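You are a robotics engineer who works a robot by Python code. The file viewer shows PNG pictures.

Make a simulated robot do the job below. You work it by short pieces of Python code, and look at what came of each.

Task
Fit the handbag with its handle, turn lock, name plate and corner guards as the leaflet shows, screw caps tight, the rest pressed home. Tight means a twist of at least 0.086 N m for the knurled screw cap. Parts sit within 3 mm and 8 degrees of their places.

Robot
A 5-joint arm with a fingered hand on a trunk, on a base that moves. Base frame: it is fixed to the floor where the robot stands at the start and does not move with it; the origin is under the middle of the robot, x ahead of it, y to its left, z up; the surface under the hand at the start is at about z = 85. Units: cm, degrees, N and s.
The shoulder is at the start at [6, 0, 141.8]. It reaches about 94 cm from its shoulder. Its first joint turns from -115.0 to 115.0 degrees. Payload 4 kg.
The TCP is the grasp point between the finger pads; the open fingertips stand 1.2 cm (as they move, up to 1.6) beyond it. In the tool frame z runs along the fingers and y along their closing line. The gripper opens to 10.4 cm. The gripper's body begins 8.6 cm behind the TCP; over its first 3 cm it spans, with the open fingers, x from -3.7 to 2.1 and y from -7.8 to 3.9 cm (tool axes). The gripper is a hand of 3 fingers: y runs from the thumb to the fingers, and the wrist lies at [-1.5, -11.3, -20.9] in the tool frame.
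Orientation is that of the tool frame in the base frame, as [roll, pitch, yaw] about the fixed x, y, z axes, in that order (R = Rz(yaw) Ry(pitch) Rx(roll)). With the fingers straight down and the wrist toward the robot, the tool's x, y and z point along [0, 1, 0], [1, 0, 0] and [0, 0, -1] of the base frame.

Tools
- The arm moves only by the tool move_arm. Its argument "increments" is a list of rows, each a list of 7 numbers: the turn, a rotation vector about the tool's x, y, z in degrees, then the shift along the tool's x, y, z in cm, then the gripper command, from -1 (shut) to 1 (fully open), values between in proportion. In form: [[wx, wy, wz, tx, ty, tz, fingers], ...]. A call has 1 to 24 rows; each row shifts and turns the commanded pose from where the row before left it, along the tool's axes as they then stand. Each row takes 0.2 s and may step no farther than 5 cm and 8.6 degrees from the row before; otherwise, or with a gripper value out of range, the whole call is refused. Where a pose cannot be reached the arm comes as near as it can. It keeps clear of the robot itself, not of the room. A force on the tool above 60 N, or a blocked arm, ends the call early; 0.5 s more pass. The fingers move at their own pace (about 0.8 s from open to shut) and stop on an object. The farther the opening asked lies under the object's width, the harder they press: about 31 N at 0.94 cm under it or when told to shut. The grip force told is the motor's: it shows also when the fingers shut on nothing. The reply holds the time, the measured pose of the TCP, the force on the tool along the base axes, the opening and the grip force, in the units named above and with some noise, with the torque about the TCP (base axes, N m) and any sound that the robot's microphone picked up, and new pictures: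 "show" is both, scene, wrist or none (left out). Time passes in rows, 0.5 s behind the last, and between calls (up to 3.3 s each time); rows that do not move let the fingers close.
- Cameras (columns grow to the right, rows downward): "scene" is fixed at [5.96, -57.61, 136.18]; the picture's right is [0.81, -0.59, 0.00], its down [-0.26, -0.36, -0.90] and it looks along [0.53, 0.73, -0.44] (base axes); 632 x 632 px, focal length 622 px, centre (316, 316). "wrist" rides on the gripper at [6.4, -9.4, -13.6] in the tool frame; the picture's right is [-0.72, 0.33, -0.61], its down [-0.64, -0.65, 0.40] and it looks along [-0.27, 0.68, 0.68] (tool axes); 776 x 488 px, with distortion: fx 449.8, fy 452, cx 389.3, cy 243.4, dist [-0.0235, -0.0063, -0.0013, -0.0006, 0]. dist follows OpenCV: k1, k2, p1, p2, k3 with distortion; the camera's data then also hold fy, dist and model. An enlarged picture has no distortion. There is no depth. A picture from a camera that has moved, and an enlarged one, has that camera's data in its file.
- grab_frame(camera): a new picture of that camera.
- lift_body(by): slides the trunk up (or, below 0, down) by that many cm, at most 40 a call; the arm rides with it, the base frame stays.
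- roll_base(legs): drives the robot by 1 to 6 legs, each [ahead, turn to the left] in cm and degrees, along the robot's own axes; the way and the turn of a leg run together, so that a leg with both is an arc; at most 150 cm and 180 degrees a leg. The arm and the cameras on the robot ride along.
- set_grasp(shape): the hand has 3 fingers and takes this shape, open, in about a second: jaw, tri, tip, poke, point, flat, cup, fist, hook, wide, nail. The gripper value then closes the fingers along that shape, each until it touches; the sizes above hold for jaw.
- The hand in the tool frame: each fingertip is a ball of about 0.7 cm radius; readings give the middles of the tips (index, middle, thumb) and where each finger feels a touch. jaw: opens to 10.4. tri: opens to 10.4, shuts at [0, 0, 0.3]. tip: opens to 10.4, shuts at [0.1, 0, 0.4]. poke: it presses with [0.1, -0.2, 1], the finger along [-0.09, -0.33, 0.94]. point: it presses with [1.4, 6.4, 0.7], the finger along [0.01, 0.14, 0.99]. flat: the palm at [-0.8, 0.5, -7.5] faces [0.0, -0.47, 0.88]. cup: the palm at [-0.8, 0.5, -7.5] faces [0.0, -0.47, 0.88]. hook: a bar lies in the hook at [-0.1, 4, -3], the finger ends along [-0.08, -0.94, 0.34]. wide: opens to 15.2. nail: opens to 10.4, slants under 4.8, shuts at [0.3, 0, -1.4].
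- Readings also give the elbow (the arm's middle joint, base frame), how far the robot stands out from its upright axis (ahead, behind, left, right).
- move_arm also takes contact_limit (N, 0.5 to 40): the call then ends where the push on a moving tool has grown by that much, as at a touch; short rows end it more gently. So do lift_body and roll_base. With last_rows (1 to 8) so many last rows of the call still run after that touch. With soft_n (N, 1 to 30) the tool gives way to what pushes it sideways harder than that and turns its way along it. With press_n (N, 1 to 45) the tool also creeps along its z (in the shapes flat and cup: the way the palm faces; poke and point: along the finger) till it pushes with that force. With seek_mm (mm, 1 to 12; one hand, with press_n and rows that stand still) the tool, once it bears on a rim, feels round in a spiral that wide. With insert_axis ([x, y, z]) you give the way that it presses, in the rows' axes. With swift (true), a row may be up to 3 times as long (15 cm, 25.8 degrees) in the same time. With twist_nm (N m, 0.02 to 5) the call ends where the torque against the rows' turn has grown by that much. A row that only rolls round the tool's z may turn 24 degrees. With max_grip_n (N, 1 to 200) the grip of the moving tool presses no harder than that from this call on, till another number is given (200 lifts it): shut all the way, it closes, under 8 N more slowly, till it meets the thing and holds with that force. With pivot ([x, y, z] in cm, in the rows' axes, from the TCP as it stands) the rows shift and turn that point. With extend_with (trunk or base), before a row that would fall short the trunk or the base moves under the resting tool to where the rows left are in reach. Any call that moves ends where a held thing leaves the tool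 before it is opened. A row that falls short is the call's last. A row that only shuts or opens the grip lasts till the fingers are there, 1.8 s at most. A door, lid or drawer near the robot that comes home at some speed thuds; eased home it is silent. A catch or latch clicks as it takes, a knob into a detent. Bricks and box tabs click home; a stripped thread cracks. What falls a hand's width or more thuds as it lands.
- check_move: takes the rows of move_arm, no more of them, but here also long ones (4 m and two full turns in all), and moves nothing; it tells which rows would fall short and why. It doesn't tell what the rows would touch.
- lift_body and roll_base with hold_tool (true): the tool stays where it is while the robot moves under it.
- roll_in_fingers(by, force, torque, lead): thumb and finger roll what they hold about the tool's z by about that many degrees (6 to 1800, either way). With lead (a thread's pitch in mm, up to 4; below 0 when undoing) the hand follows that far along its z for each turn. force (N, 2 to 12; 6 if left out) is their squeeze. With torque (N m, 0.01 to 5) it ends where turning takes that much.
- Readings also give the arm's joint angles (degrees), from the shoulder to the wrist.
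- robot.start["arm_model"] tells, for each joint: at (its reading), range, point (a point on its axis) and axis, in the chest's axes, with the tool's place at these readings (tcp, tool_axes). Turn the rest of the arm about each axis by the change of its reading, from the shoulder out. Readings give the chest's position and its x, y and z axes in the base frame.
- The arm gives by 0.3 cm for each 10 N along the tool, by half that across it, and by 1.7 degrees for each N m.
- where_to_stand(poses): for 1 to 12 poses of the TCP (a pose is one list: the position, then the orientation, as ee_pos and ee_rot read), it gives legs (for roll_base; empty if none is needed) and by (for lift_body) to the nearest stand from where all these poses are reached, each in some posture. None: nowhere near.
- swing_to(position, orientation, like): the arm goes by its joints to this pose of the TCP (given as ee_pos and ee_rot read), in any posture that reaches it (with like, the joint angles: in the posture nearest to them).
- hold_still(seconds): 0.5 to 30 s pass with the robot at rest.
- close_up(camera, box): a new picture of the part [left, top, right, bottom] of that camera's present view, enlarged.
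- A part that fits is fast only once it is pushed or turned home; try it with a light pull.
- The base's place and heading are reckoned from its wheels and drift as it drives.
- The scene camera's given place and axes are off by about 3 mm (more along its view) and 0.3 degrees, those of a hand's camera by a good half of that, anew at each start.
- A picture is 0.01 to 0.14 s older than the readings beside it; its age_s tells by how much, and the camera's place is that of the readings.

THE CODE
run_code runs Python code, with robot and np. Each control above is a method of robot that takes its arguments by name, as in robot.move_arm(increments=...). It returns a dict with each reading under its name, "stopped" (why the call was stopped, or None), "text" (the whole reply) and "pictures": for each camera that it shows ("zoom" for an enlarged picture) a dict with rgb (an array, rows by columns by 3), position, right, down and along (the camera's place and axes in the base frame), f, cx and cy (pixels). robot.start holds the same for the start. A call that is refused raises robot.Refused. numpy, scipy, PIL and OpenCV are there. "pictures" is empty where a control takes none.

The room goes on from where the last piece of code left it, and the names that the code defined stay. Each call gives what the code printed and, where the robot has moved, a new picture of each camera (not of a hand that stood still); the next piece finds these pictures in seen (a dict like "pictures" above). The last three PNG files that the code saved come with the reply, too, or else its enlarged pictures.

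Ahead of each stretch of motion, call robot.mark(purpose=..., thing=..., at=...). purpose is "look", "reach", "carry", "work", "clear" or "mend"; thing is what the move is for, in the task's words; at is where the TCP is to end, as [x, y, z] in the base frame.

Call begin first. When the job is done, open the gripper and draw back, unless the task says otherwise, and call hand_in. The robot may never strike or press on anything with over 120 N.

Request:
begin()

```text
The code runs in /workdir/runs/start0.
time_s: 0.0
ee_pos: [34.37, 2.83, 95.55]
ee_rot: [151.8, -3.0, 90.9]
force: [1.0, 0.2, -1.0]
moment: [-0.01, 0.03, 0.01]
gripper_width: 10.35
grasp_force: 0.1
shape: jaw
fingertips: [[0.51, 5.81, 0.38], [-1.16, 5.85, 0.35], [0.05, -5.83, 0.21]]
joint angles: [-2.4, 96.6, 0.0, 133.4, 0.0, -115.2, 3.3]
elbow: [39.11, 1.41, 133.99]
trunk travel left (down, up): [-93.1, 5.9]
robot x, y, heading: [-0.12, 0.36, -0.1]
stands out: [46.5, 28.6, 32.6, 32.6]
chest position: [-0.0, 0.02, 141.79]
chest axes: [[1.0, 0.0, 0.0], [0.0, 1.0, -0.0001], [0.0, 0.0001, 1.0]]
at 0 s; pictures: scene, wrist
```

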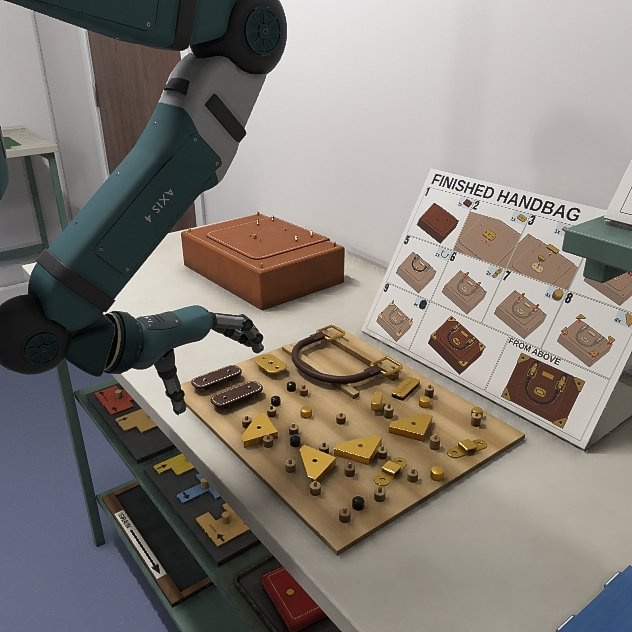

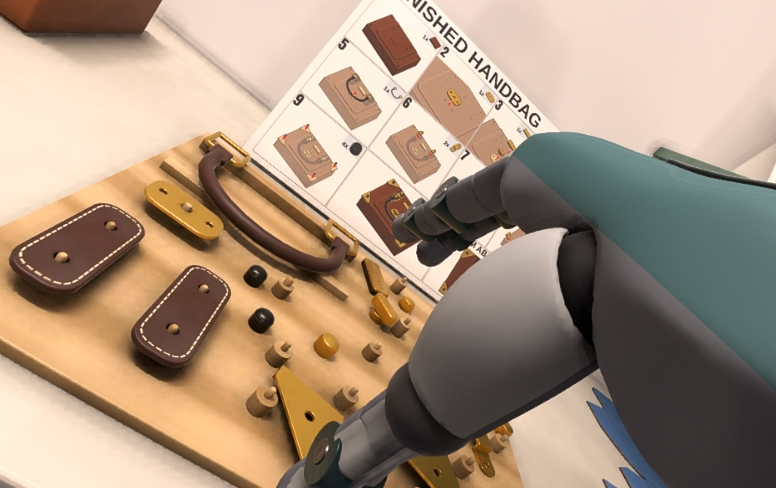

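```python
import numpy as np, cv2
from PIL import Image
print(robot.start.keys())
print(robot.start['arm_model'])
for k,v in robot.start['pictures'].items():
    print(k,{a:b for a,b in v.items() if a!='rgb'})
def save(p,name):
    Image.fromarray(np.asarray(p['rgb']).astype(np.uint8)).save(name)
r=robot.close_up(camera='scene',box=[360,160,632,450]); z=r['pictures']['zoom']; print(z['rgb'].shape, {a:b for a,b in z.items() if a!='rgb'}); save(z,'a.png')
r=robot.close_up(camera='scene',box=[175,300,535,560]); z=r['pictures']['zoom']; print(z['rgb'].shape); save(z,'b.png')
r=robot.close_up(camera='scene',box=[175,190,355,320]); z=r['pictures']['zoom']; print(z['rgb'].shape); save(z,'c.png')
print(r['text'])
```

```text
dict_keys(['stopped', 'text', 'time_s', 'ee_pos', 'ee_rot', 'force', 'moment', 'gripper_width', 'grasp_force', 'shape', 'fingertips', 'joint angles', 'elbow', 'trunk travel left (down, up)', 'robot x, y, heading', 'stands out', 'chest position', 'chest axes', 'pictures', 'arm_model'])
{'at': [-2.36, 96.55, 0.0, 133.38, 0.0, -115.17, 3.33], 'range': [[-112.0, 112.0], [-18.0, 155.0], [0.0, 0.0], [2.0, 147.0], [0.0, 0.0], [-115.0, 115.0], [-172.0, 172.0]], 'point': [[6.0, -0.01, -9.99], [6.0, -0.01, 0.01], [16.1, 0.4, -1.15], [39.26, 1.36, -7.58], [32.98, 1.1, -17.74], [14.54, 0.34, -33.26], [20.89, 0.6, -36.2]], 'axis': [[0.0, 0.0001, -1.0], [-0.0411, 0.9992, 0.0001], [0.0, 0.0, 0.0], [-0.0411, 0.9992, 0.0001], [0.0, 0.0, 0.0], [-0.0411, 0.9992, 0.0001], [0.9073, 0.0374, -0.4189]], 'slides': [False, False, False, False, False, False, False], 'tcp': [34.39, 2.87, -46.24], 'tool_axes': [[-0.0168, 0.9985, 0.0528], [0.8816, -0.0101, 0.4718], [0.4717, 0.0544, -0.8801]]}
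scene {'position': array([  5.96, -57.61, 136.18]), 'right': array([ 0.8092, -0.5876,  0.    ]), 'down': array([-0.2608, -0.3591, -0.8961]), 'along': array([ 0.5265,  0.7251, -0.4438]), 'f': 621.7, 'cx': 316.0, 'cy': 316.0, 'age_s': 0.055}
wrist {'position': array([ 19.49,   8.66, 103.49]), 'right': array([ 0.0101, -0.7549,  0.6557]), 'down': array([-0.3738, -0.6111, -0.6978]), 'along': array([ 0.9274, -0.238 , -0.2884]), 'f': 449.8, 'cx': 389.3, 'cy': 243.4, 'fy': 452.0, 'dist': array([-0.0235, -0.0063, -0.0013, -0.0006,  0.    ]), 'model': 'radial', 'age_s': 0.037}
(632, 632, 3) {'position': array([  5.96, -57.61, 136.18]), 'right': array([ 0.8092, -0.5876,  0.    ]), 'down': array([-0.2608, -0.3591, -0.8961]), 'along': array([ 0.5265,  0.7251, -0.4438]), 'f': 1354.9, 'cx': -56.7, 'cy': 340.0, 'age_s': 0.055}
(632, 632, 3)
(632, 632, 3)
3.51 times; it has an f, cx and cy of its own
at 0 s; pictures: a.png, b.png, c.png
```

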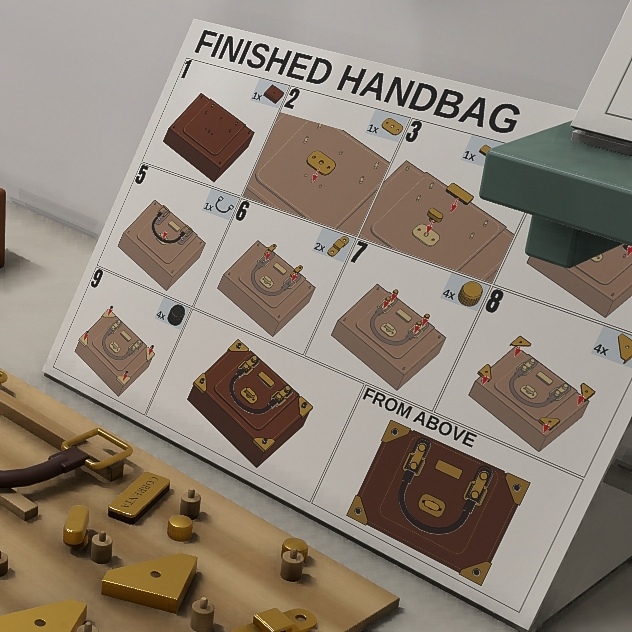

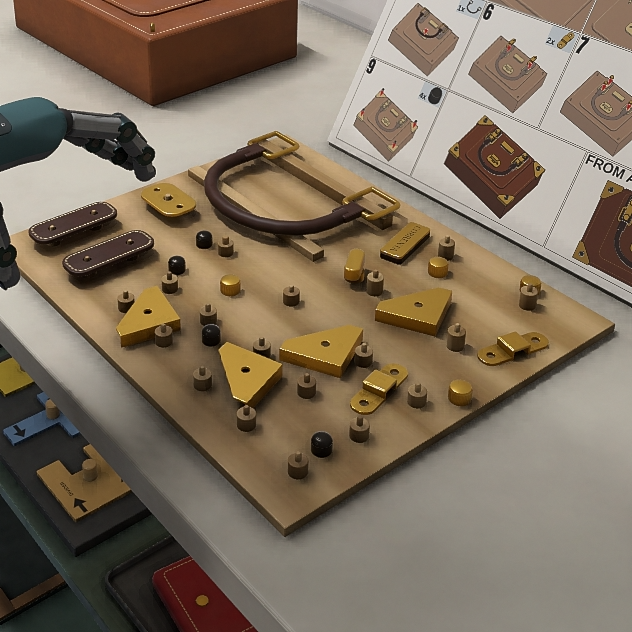

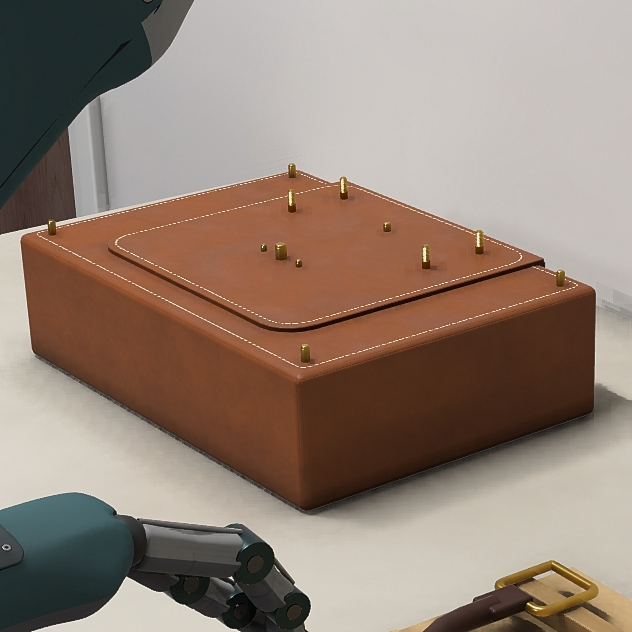

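```python
def zoom(cam,box,name=None):
    r=robot.close_up(camera=cam,box=list(box)); z=r['pictures']['zoom']
    if name: save(z,name)
    return z
zoom('scene',[410,180,520,290],'a.png')
zoom('scene',[500,195,632,327],'b.png')
zoom('scene',[490,325,600,435],'c.png')
```

```text
at 0 s; pictures: a.png, b.png, c.png
```

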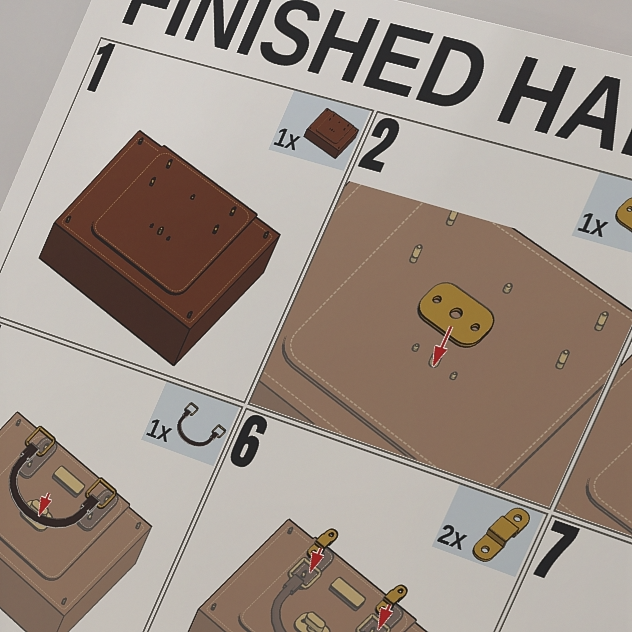

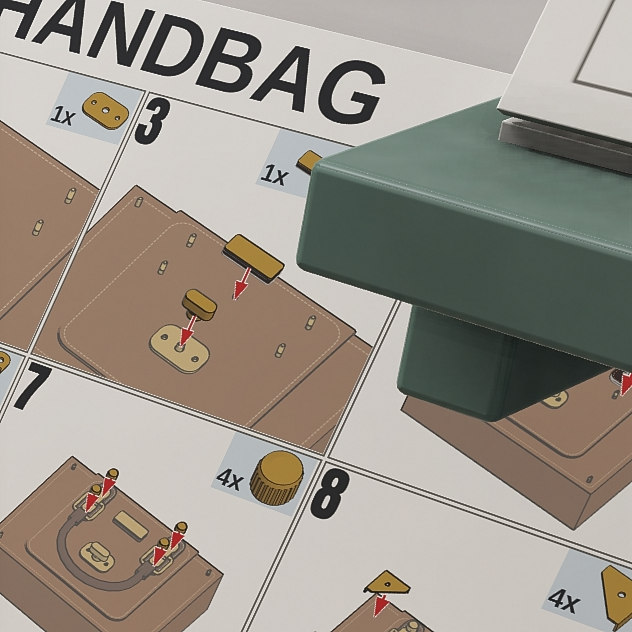

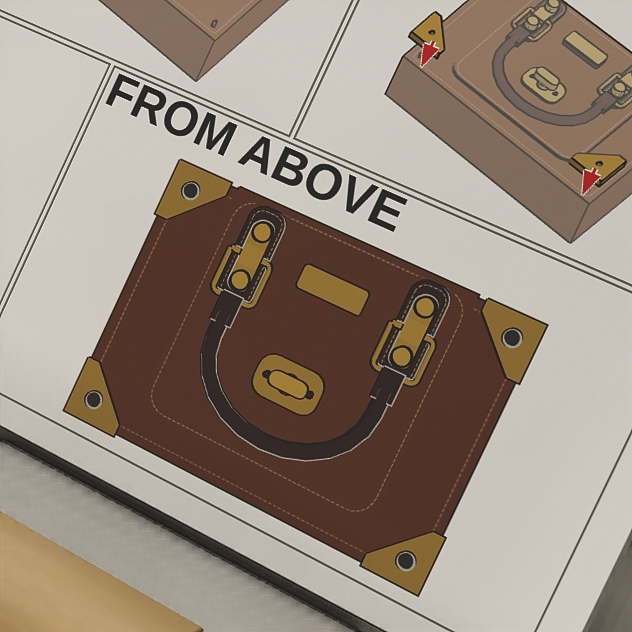

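```python
zoom('scene',[385,235,495,345],'a.png')
zoom('scene',[485,265,632,385],'b.png')
zoom('scene',[365,280,500,390],'c.png')
```

```text
at 0 s; pictures: a.png, b.png, c.png
```

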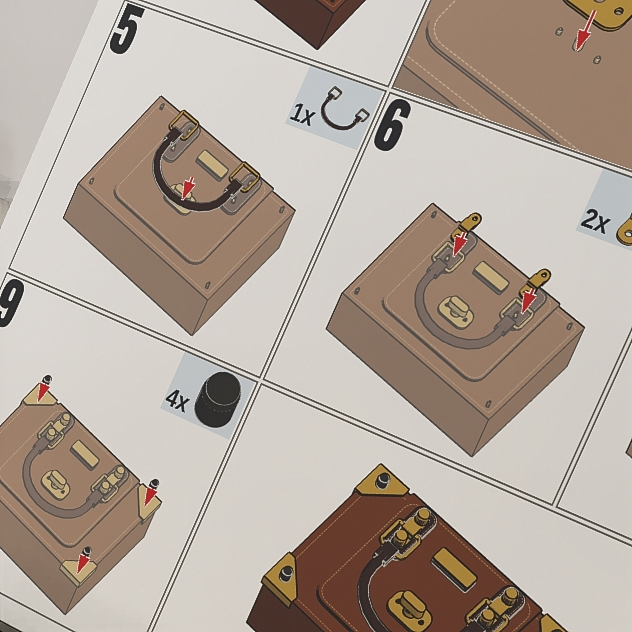

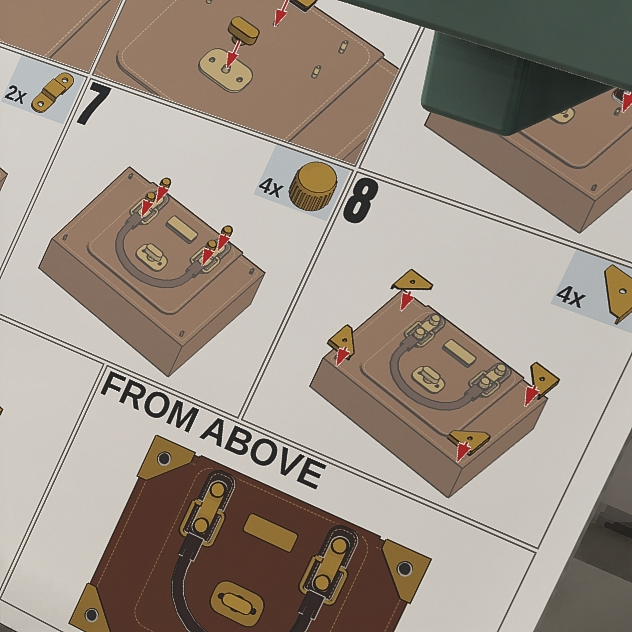

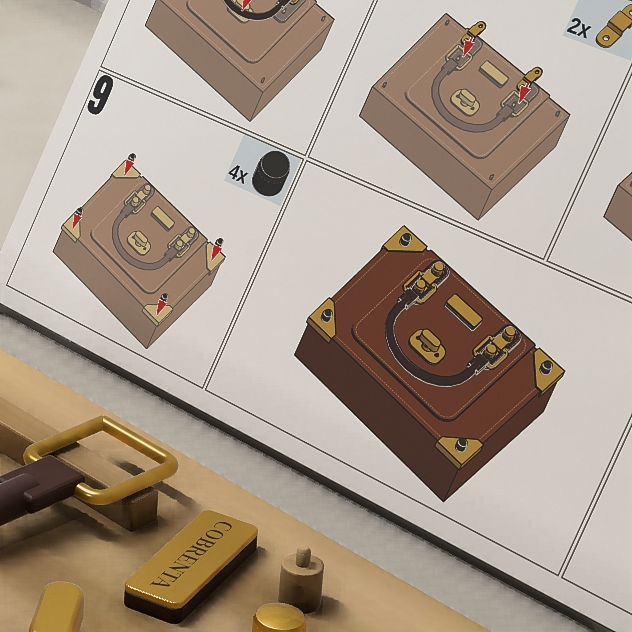

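```python
zoom('wrist',[340,0,560,170],'a.png')
zoom('wrist',[130,110,420,330],'b.png')
zoom('wrist',[0,170,300,400],'c.png')
```

```text
at 0 s; pictures: a.png, b.png, c.png
```

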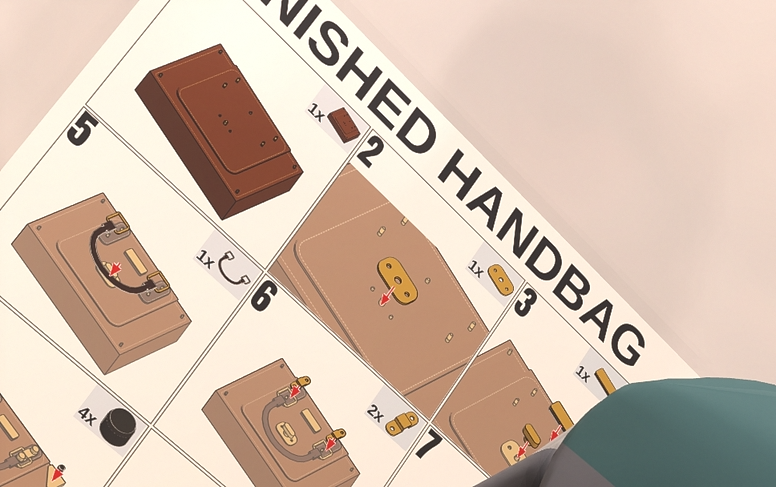

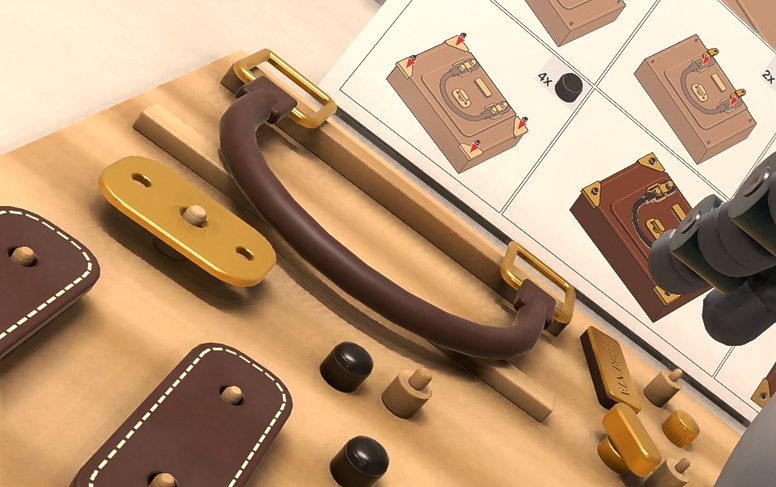

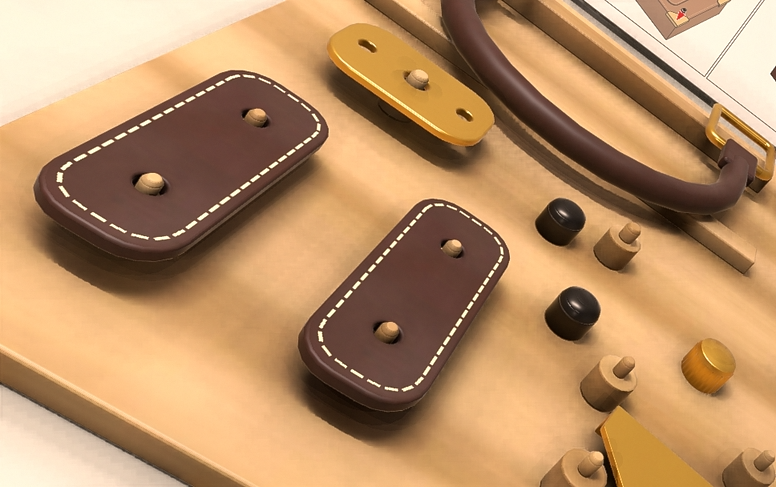

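```python
print([m for m in dir(robot) if not m.startswith('_')])
from scipy.spatial.transform import Rotation as Rot
from scipy.optimize import least_squares
np.set_printoptions(precision=3,suppress=True,linewidth=160)
def mosaic(cam,x0,y0,nx,ny,w=105,h=None):
    h=h or w
    tiles=[];zs=[]
    for j in range(ny):
        row=[]
        for i in range(nx):
            z=robot.close_up(camera=cam,box=[x0+i*w,y0+j*h,x0+(i+1)*w,y0+(j+1)*h])['pictures']['zoom']
            row.append(np.asarray(z['rgb'])); zs.append(z)
        tiles.append(np.hstack(row))
    m=dict(zs[0]); m['rgb']=np.vstack(tiles)
    return m,zs
MB,zs=mosaic('scene',175,310,4,3,w=106)
for z in zs: print(z['f'],z['cx'],z['cy'],z['rgb'].shape)
save(MB,'MB.png')
MG,zs=mosaic('scene',165,205,2,1,w=106)
for z in zs: print(z['f'],z['cx'],z['cy'],z['rgb'].shape)
save(MG,'MG.png')
```

```text
['Refused', 'start']
3706.8 840.7 35.8 (632, 632, 3)
3706.8 208.7 35.8 (632, 632, 3)
3706.8 -423.3 35.8 (632, 632, 3)
3706.8 -1055.3 35.8 (632, 632, 3)
3706.8 840.7 -596.2 (632, 632, 3)
3706.8 208.7 -596.2 (632, 632, 3)
3706.8 -423.3 -596.2 (632, 632, 3)
3706.8 -1055.3 -596.2 (632, 632, 3)
3706.8 840.7 -1228.2 (632, 632, 3)
3706.8 208.7 -1228.2 (632, 632, 3)
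3706.8 -423.3 -1228.2 (632, 632, 3)
3706.8 -1055.3 -1228.2 (632, 632, 3)
3706.8 900.3 661.8 (632, 632, 3)
3706.8 268.3 661.8 (632, 632, 3)
at 0 s; pictures: MG.png
```

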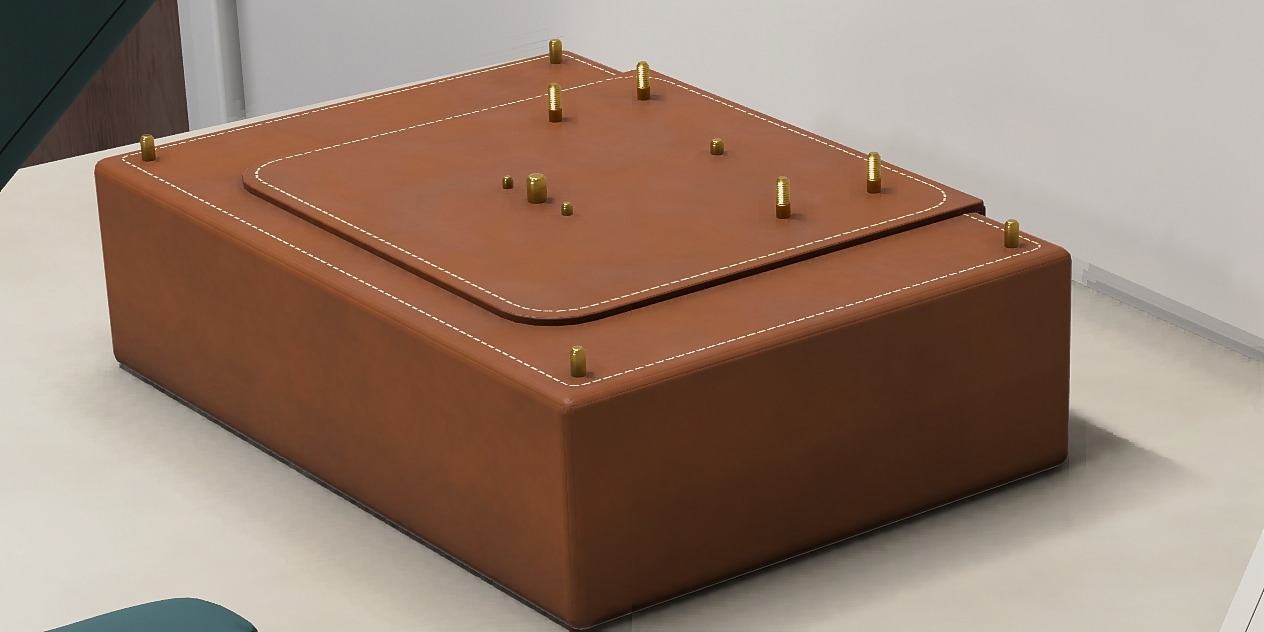

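View /workdir/runs/start0/MB.png

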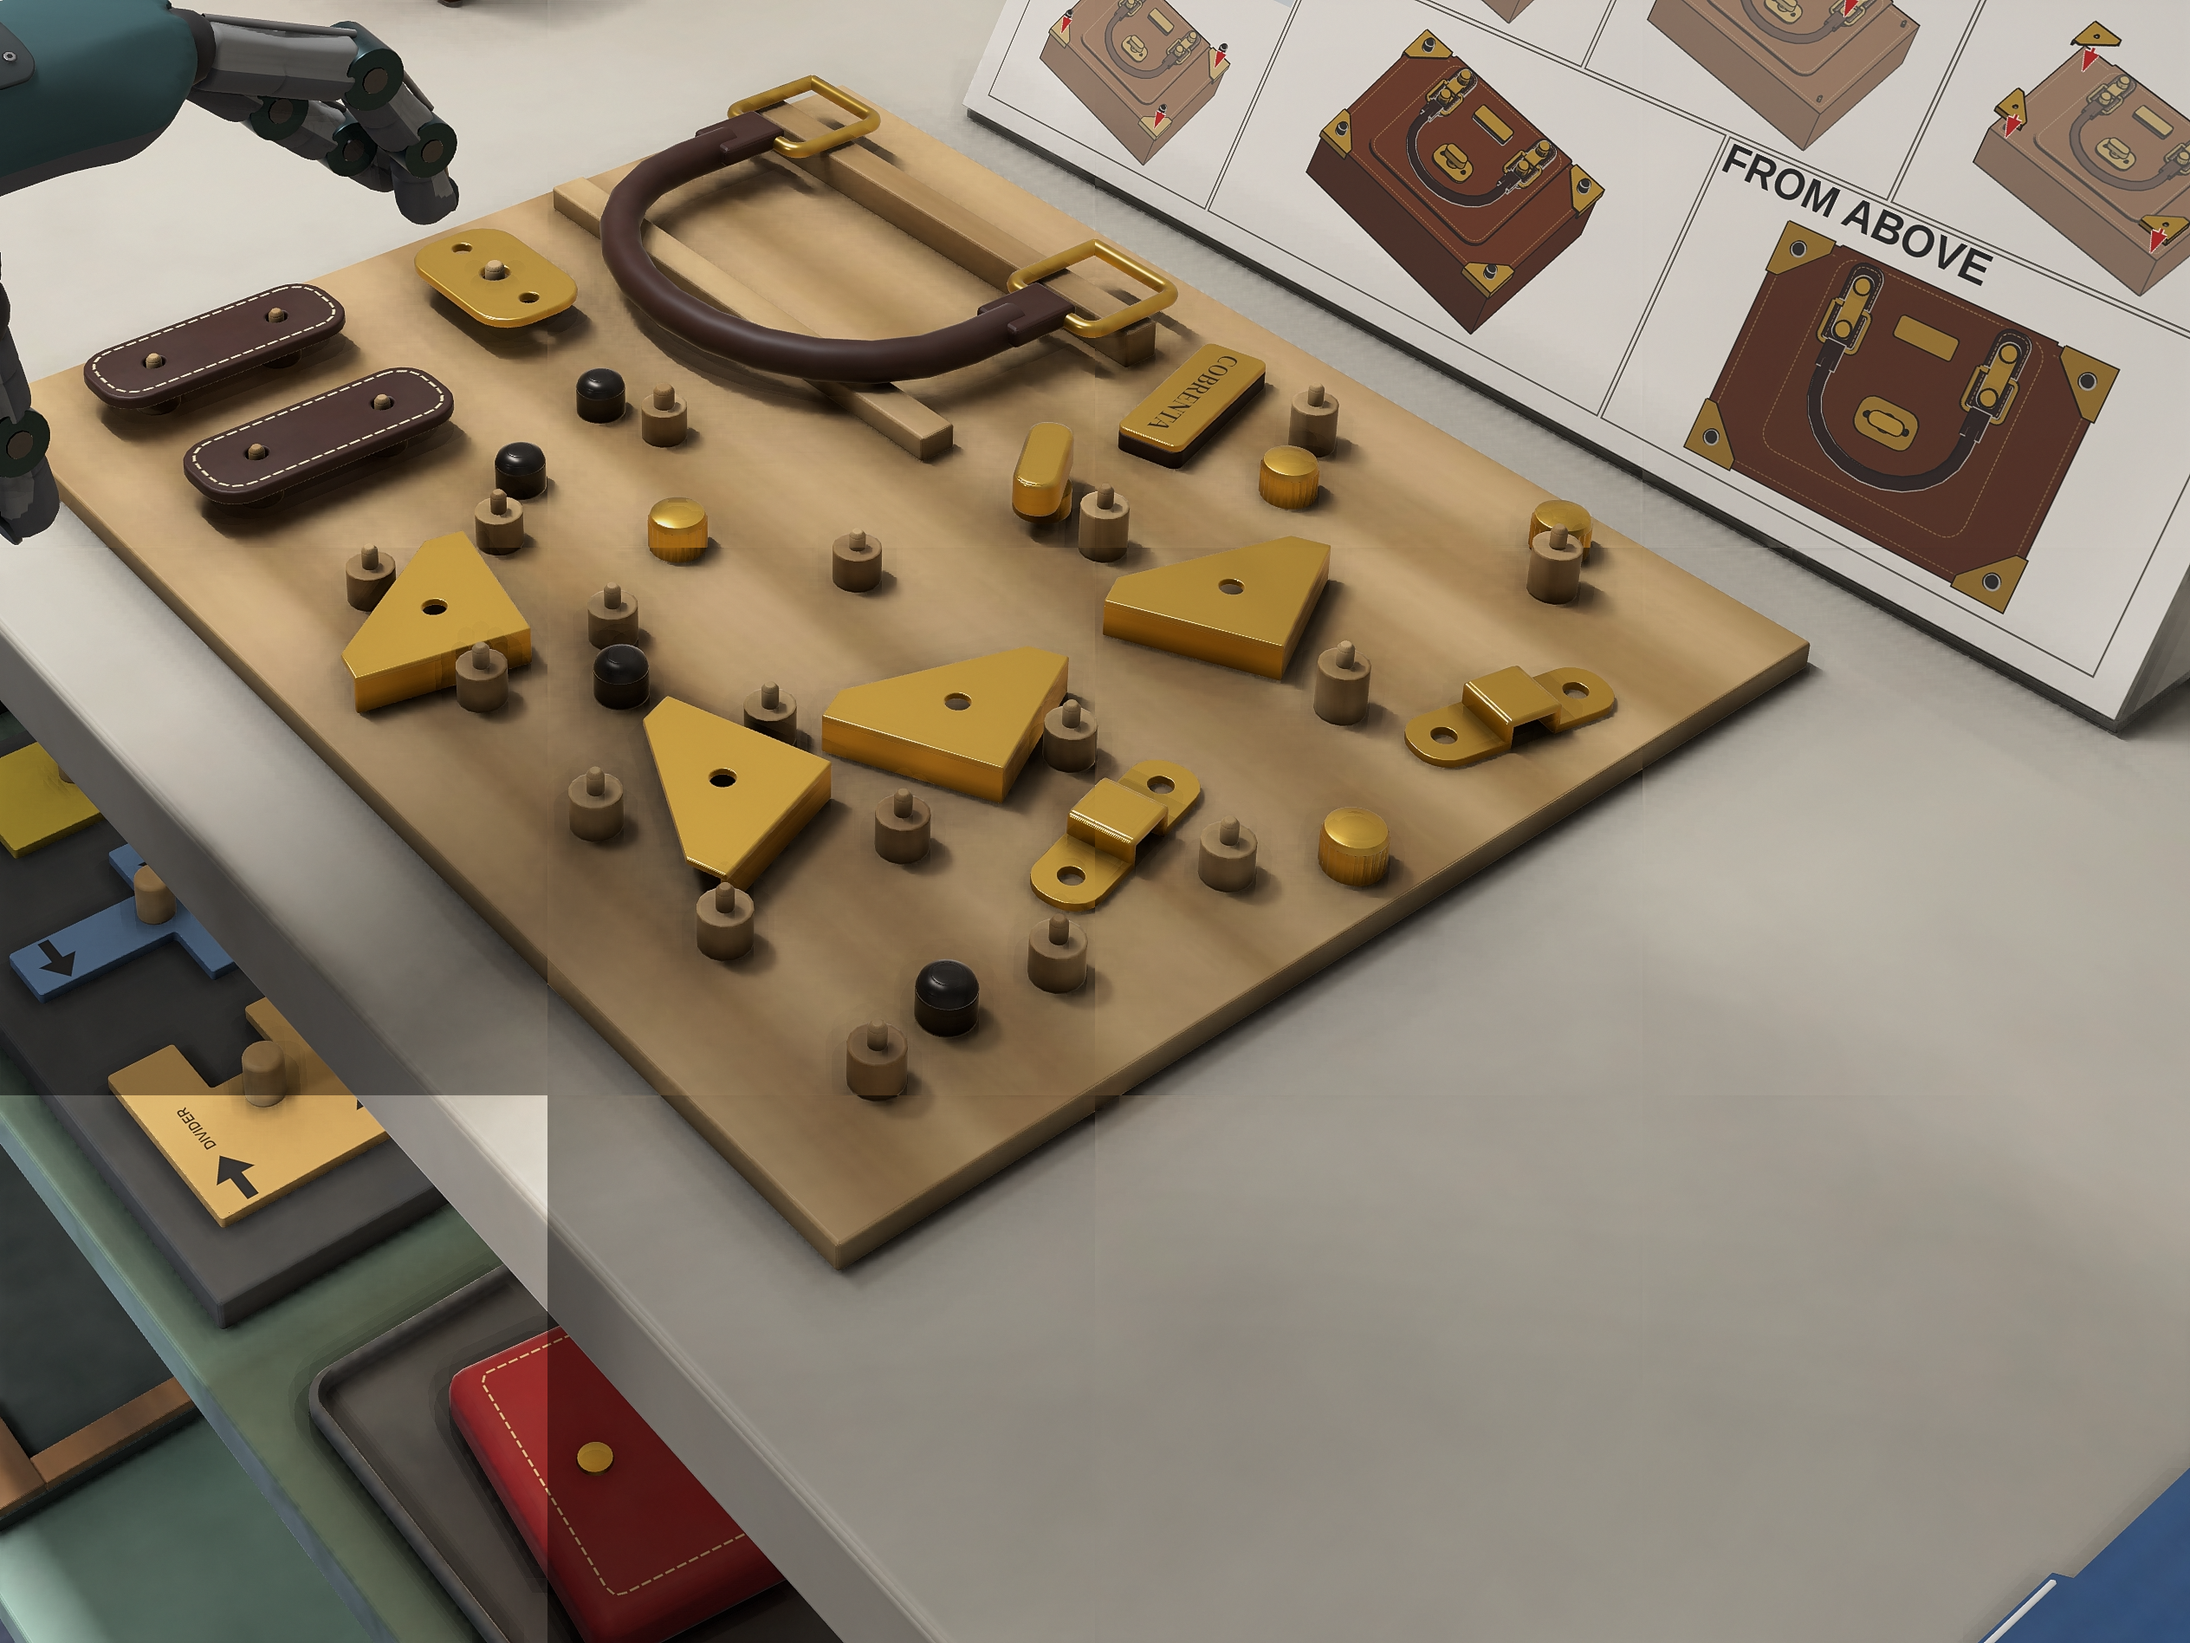

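```python
def ray(c,u,v):
    x=(u-c['cx'])/c['f']; y=(v-c['cy'])/c.get('fy',c['f'])
    if c.get('dist') is not None and np.any(c.get('dist')):
        p=cv2.undistortPoints(np.array([[[x,y]]],float),np.eye(3),np.array(c['dist'],float))[0,0]; x,y=p
    d=np.array(c['along'])+x*np.array(c['right'])+y*np.array(c['down'])
    return np.array(c['position'],float),d/np.linalg.norm(d)
def onz(c,u,v,z):
    o,d=ray(c,u,v); return o+d*(z-o[2])/d[2]
def proj(c,P):
    P=np.atleast_2d(np.array(P,float))-np.array(c['position'])
    Z=P@np.array(c['along']); x=P@np.array(c['right'])/Z; y=P@np.array(c['down'])/Z
    if c.get('dist') is not None and np.any(c.get('dist')):
        k1,k2,p1,p2,k3=c['dist']; r2=x*x+y*y; s=1+k1*r2+k2*r2**2+k3*r2**3
        x,y=x*s+2*p1*x*y+p2*(r2+2*x*x), y*s+p1*(r2+2*y*y)+2*p2*x*y
    return np.stack([c['cx']+c['f']*x,c['cy']+c.get('fy',c['f'])*y],-1).squeeze()
def tri(obs):
    A=np.zeros((3,3));b=np.zeros(3);rs=[]
    for c,u,v in obs:
        o,d=ray(c,u,v);M=np.eye(3)-np.outer(d,d);A+=M;b+=M@o;rs.append((o,M))
    P=np.linalg.solve(A,b)
    return P,[round(float(np.linalg.norm(M@(P-o))),3) for o,M in rs]
def meta(z): return {a:b for a,b in z.items() if a!='rgb'}
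W0=[]
for box in [(0,122,194,244),(0,244,194,366),(194,122,388,244),(194,244,388,366),(194,366,388,488),(0,0,194,122)]:
    z=zoom('wrist',box); W0.append(z); print(meta(z),z['rgb'].shape)
im=np.vstack([np.hstack([W0[0]['rgb'],W0[2]['rgb']]),np.hstack([W0[1]['rgb'],W0[3]['rgb']])])
Image.fromarray(im).save('a.png')
```

```text
{'position': array([ 19.49,   8.66, 103.49]), 'right': array([ 0.01 , -0.755,  0.656]), 'down': array([-0.374, -0.611, -0.698]), 'along': array([ 0.927, -0.238, -0.288]), 'f': 1726.3, 'cx': 1528.5, 'cy': 477.8, 'age_s': 0.037} (487, 776, 3)
{'position': array([ 19.49,   8.66, 103.49]), 'right': array([ 0.01 , -0.755,  0.656]), 'down': array([-0.374, -0.611, -0.698]), 'along': array([ 0.927, -0.238, -0.288]), 'f': 1720.6, 'cx': 1526.0, 'cy': 1.8, 'age_s': 0.037} (487, 776, 3)
{'position': array([ 19.49,   8.66, 103.49]), 'right': array([ 0.01 , -0.755,  0.656]), 'down': array([-0.374, -0.611, -0.698]), 'along': array([ 0.927, -0.238, -0.288]), 'f': 1789.1, 'cx': 780.9, 'cy': 483.4, 'age_s': 0.037} (487, 776, 3)
{'position': array([ 19.49,   8.66, 103.49]), 'right': array([ 0.01 , -0.755,  0.656]), 'down': array([-0.374, -0.611, -0.698]), 'along': array([ 0.927, -0.238, -0.288]), 'f': 1786.9, 'cx': 780.9, 'cy': -1.9, 'age_s': 0.037} (487, 776, 3)
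{'position': array([ 19.49,   8.66, 103.49]), 'right': array([ 0.01 , -0.755,  0.656]), 'down': array([-0.374, -0.611, -0.698]), 'along': array([ 0.927, -0.238, -0.288]), 'f': 1755.2, 'cx': 776.5, 'cy': -477.4, 'age_s': 0.037} (487, 776, 3)
{'position': array([ 19.49,   8.66, 103.49]), 'right': array([ 0.01 , -0.755,  0.656]), 'down': array([-0.374, -0.611, -0.698]), 'along': array([ 0.927, -0.238, -0.288]), 'f': 1701.0, 'cx': 1518.4, 'cy': 944.4, 'age_s': 0.037} (487, 776, 3)
at 0 s; pictures: a.png
```

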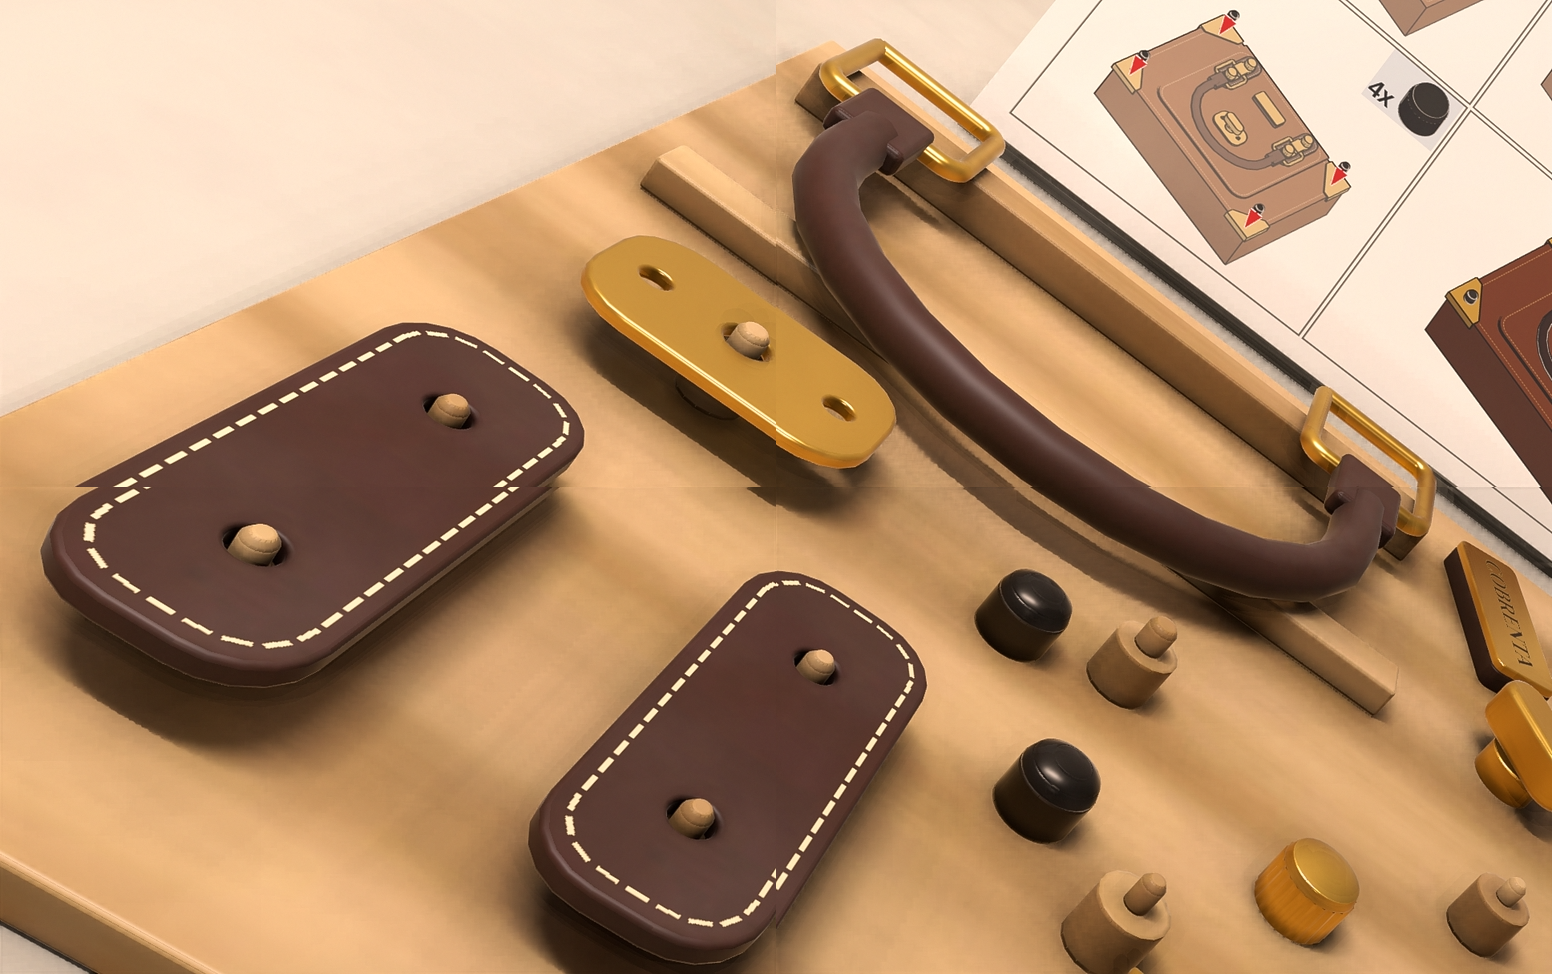

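```python
s=2528/2212
def mb(u,v): return (MB,u*s,v*s)
def w0(u,v):
    i=(0 if u<776 else 2)+(0 if v<487 else 1)
    return (W0[i],u%776,v%487)
pairs={'tabA_n':((156,360),(262,533)),'tabA_f':((279,315),(455,403)),'tabB_n':((260,452),(697,808)),'tabB_f':((386,402),(822,657)),
'lp_c':((499,266),(752,330)),'lp_h1':((466,250),(655,277)),'lp_h2':((534,300),(839,408)),'p1':((670,392),(1163,623)),'p2':((503,497),(1154,881)),'p3':((866,538),(1515,883)),
'gcap':((684,518),(1322,870)),'rail_b':((936,465),(1373,714)),'rail_b2':((559,211),(640,187)),'rail_t2':((559,190),(656,160))}
for k,(a,b) in pairs.items():
    print(k,*tri([mb(*a),w0(*b)]))
for z in (85,85.8):
  print(z)
  for n,p in dict(bnear=(848,1259),bright=(1827,651),bleft=(20,392),bnear_bot=(848,1283),tabedge1=(0,620),tabedge2=(950,1650)).items(): print(n,onz(*mb(*p),z))
```

```text
tabA_n [38.397 14.915 87.243] [0.093, 0.093]
tabA_f [42.373 14.967 87.306] [0.062, 0.062]
tabB_n [38.46   8.96  87.322] [0.115, 0.115]
tabB_f [42.442  9.033 87.404] [0.073, 0.073]
lp_c [48.888 13.413 87.431] [0.057, 0.057]
lp_h1 [48.846 15.209 87.156] [0.047, 0.047]
lp_h2 [48.882 11.512 87.202] [0.049, 0.049]
p1 [49.002  4.765 87.507] [0.041, 0.041]
p2 [42.505  3.151 87.474] [0.109, 0.109]
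p3 [49.133 -3.819 87.444] [0.076, 0.076]
gcap [46.202  0.158 87.008] [0.088, 0.088]
rail_b [54.05  -0.696 86.046] [0.069, 0.069]
rail_b2 [53.602 17.443 85.916] [0.026, 0.026]
rail_t2 [53.657 17.499 86.601] [0.047, 0.047]
85
bnear [ 35.755 -20.429  85.   ]
bright [ 68.288 -19.432  85.   ]
bleft [35.999 19.126 85.   ]
bnear_bot [ 35.38  -20.913  85.   ]
tabedge1 [30.91   9.331 85.   ]
tabedge2 [ 31.799 -28.485  85.   ]
85.8
bnear [ 35.289 -21.01   85.8  ]
bright [ 67.313 -20.028  85.8  ]
bleft [35.529 17.927 85.8  ]
bnear_bot [ 34.92  -21.487  85.8  ]
tabedge1 [30.52   8.285 85.8  ]
tabedge2 [ 31.395 -28.94   85.8  ]
at 0 s; pictures: none, as the robot has not moved
```

```python
from PIL import ImageDraw
def ortho(c,z,xr,yr,ppc=40,grid=1,name=None,lab=2):
    # top view: up = +x, left = +y
    H=int((xr[1]-xr[0])*ppc);W=int((yr[1]-yr[0])*ppc)
    X,Y=np.meshgrid(xr[1]-(np.arange(H)+.5)/ppc,yr[1]-(np.arange(W)+.5)/ppc,indexing='ij')
    uv=proj(c,np.stack([X.ravel(),Y.ravel(),np.full(X.size,z)],1)).reshape(H,W,2).astype(np.float32)-0.5
    im=cv2.remap(np.asarray(c['rgb']).astype(np.uint8),uv[...,0],uv[...,1],cv2.INTER_CUBIC)
    I=Image.fromarray(im);d=ImageDraw.Draw(I,'RGBA')
    if grid:
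        for x in np.arange(np.ceil(xr[0]/grid)*grid,xr[1],grid):
            v=(xr[1]-x)*ppc;d.line([(0,v),(W,v)],fill=(0,255,255,60))
            if abs(x/lab-round(x/lab))<1e-6:d.text((2,v),'%g'%x,fill=(0,0,255,255))
        for y in np.arange(np.ceil(yr[0]/grid)*grid,yr[1],grid):
            u=(yr[1]-y)*ppc;d.line([(u,0),(u,H)],fill=(0,255,255,60))
            if abs(y/lab-round(y/lab))<1e-6:d.text((u+2,2),'%g'%y,fill=(0,0,255,255))
    if name:I.save(name)
    return I
ortho(MB,86.9,(34,69),(-22,20),ppc=36,name='a.png',grid=2)
B=onz(MG,578,634,85.1);print(B)
o,d=ray(MG,568,403);t=np.dot(B[:2]-o[:2],d[:2])/np.dot(d[:2],d[:2]);print(o+t*d)
B=onz(MG,1068,464,85.1);print(B)
o,d=ray(MG,1071,253);t=np.dot(B[:2]-o[:2],d[:2])/np.dot(d[:2],d[:2]);print(o+t*d)
B=onz(MG,115,364,85.1);print(B)
o,d=ray(MG,95,162);t=np.dot(B[:2]-o[:2],d[:2])/np.dot(d[:2],d[:2]);print(o+t*d)
ortho(MG,92.8,(46,76),(26,64),ppc=30,name='b.png',grid=2)
```

```text
[59.496 33.416 85.1  ]
[59.494 33.417 92.955]
[80.394 34.967 85.1  ]
[80.352 35.001 92.868]
[57.619 63.072 85.1  ]
[57.631 63.066 92.93 ]
at 0 s; pictures: a.png, b.png
```

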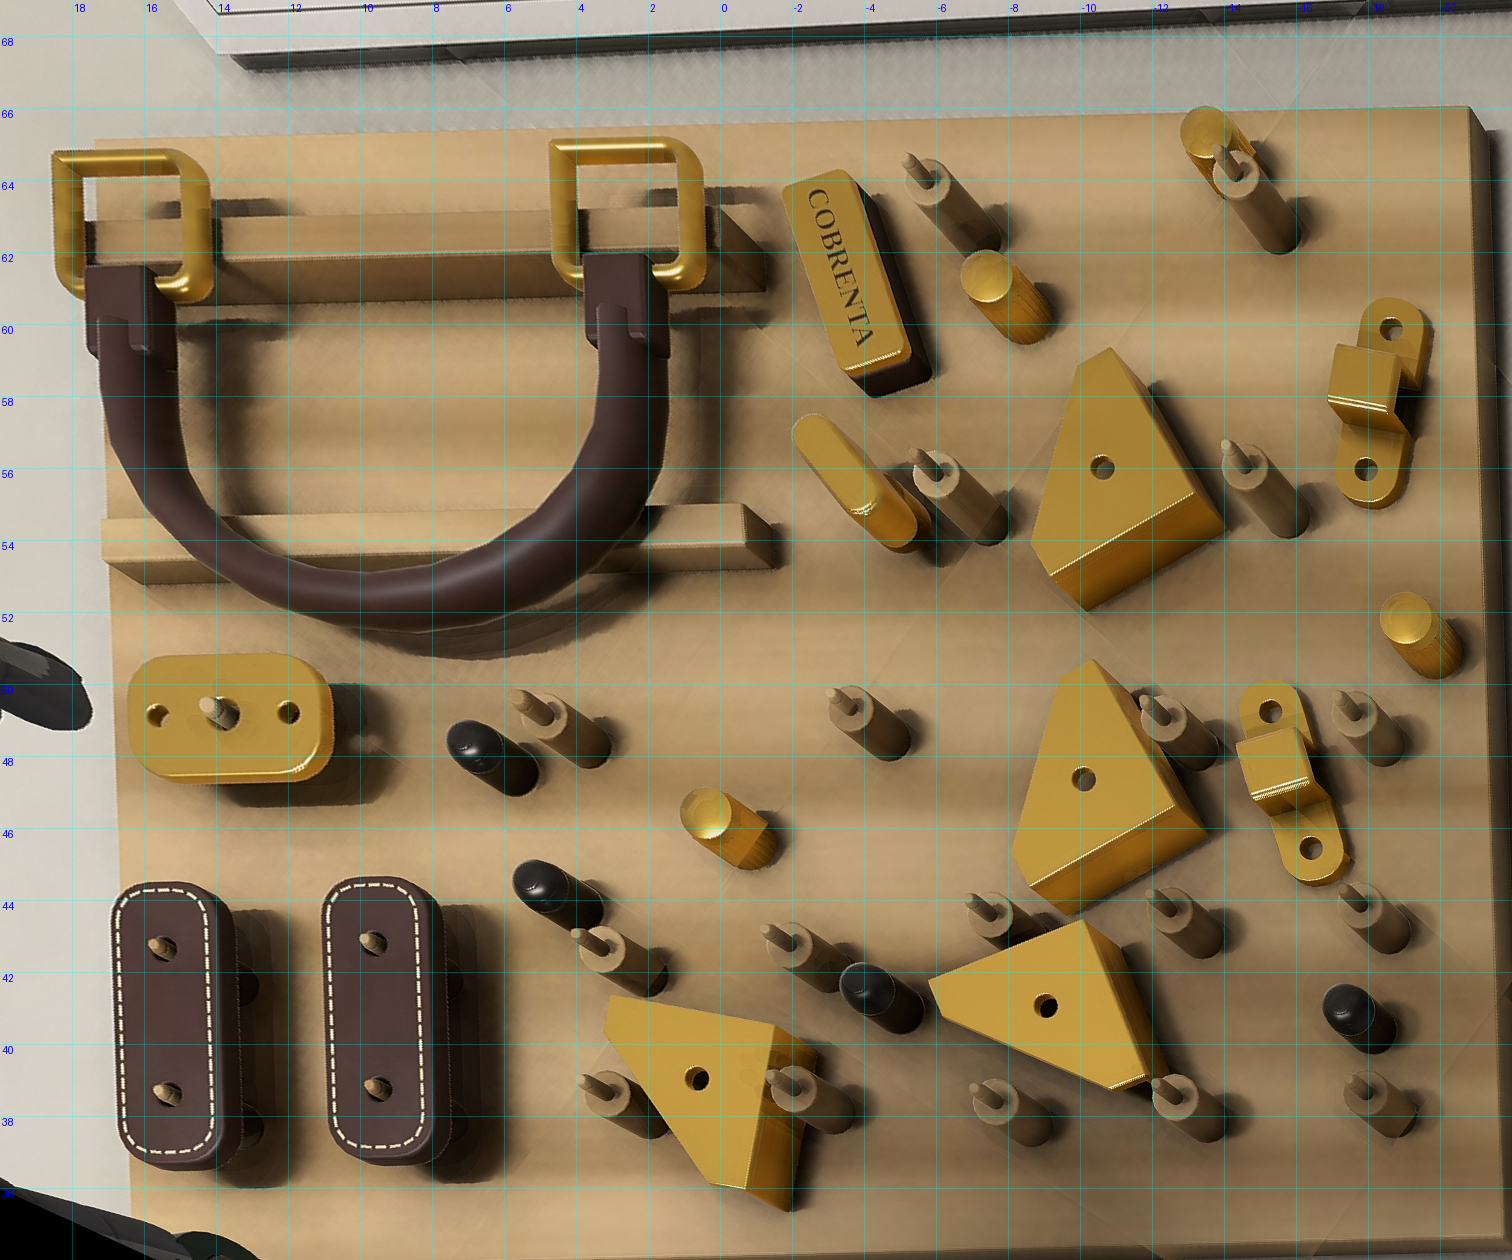

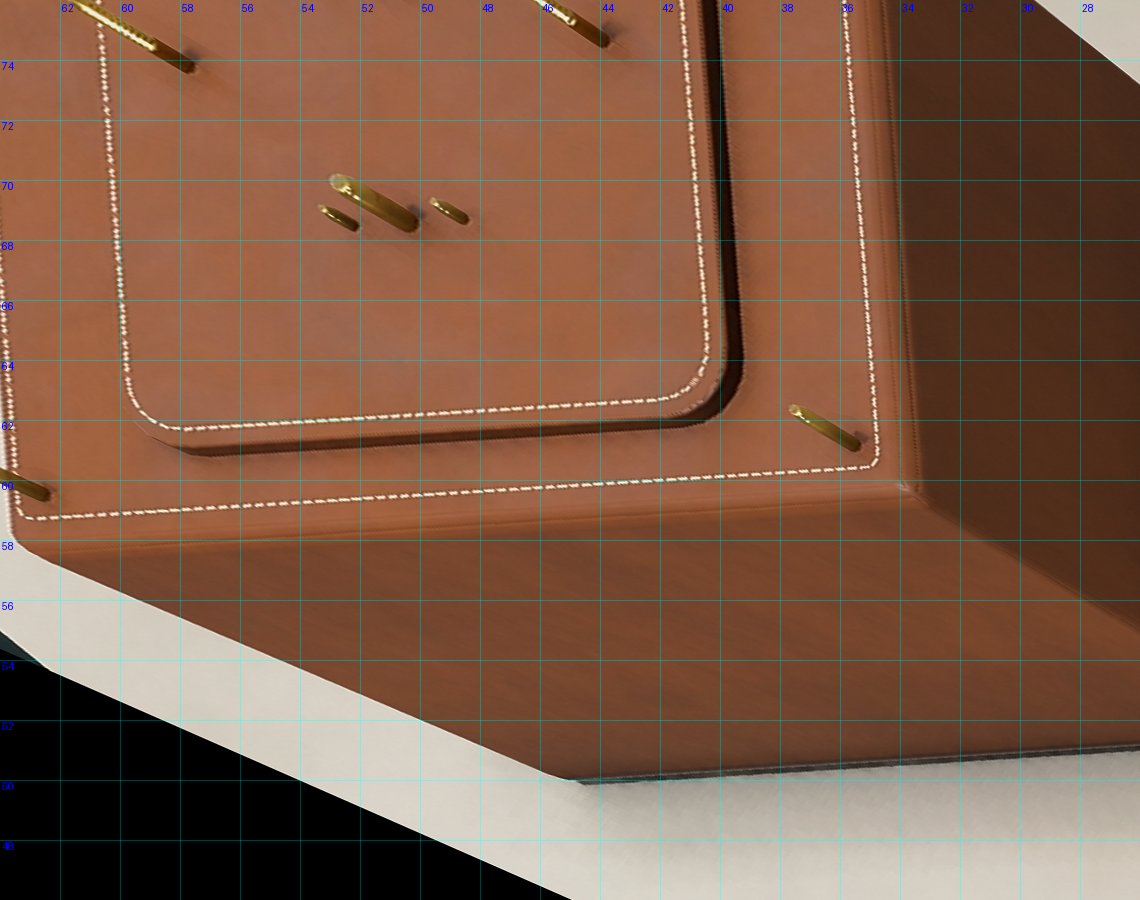

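```python
Z1=zoom('scene',[0,300,332,632],'a.png')
Z2=zoom('scene',[0,100,260,360],'b.png')
Z3=zoom('scene',[380,380,632,632],'c.png')
print(meta(Z1),meta(Z2),meta(Z3))
```

```text
{'position': array([  5.96, -57.61, 136.18]), 'right': array([ 0.809, -0.588,  0.   ]), 'down': array([-0.261, -0.359, -0.896]), 'along': array([ 0.526,  0.725, -0.444]), 'f': 1183.5, 'cx': 601.5, 'cy': 30.5, 'age_s': 0.055} {'position': array([  5.96, -57.61, 136.18]), 'right': array([ 0.809, -0.588,  0.   ]), 'down': array([-0.261, -0.359, -0.896]), 'along': array([ 0.526,  0.725, -0.444]), 'f': 1511.2, 'cx': 768.1, 'cy': 525.0, 'age_s': 0.055} {'position': array([  5.96, -57.61, 136.18]), 'right': array([ 0.809, -0.588,  0.   ]), 'down': array([-0.261, -0.359, -0.896]), 'along': array([ 0.526,  0.725, -0.444]), 'f': 1559.2, 'cx': -160.5, 'cy': -160.5, 'age_s': 0.055}
at 0 s; pictures: a.png, b.png, c.png
```

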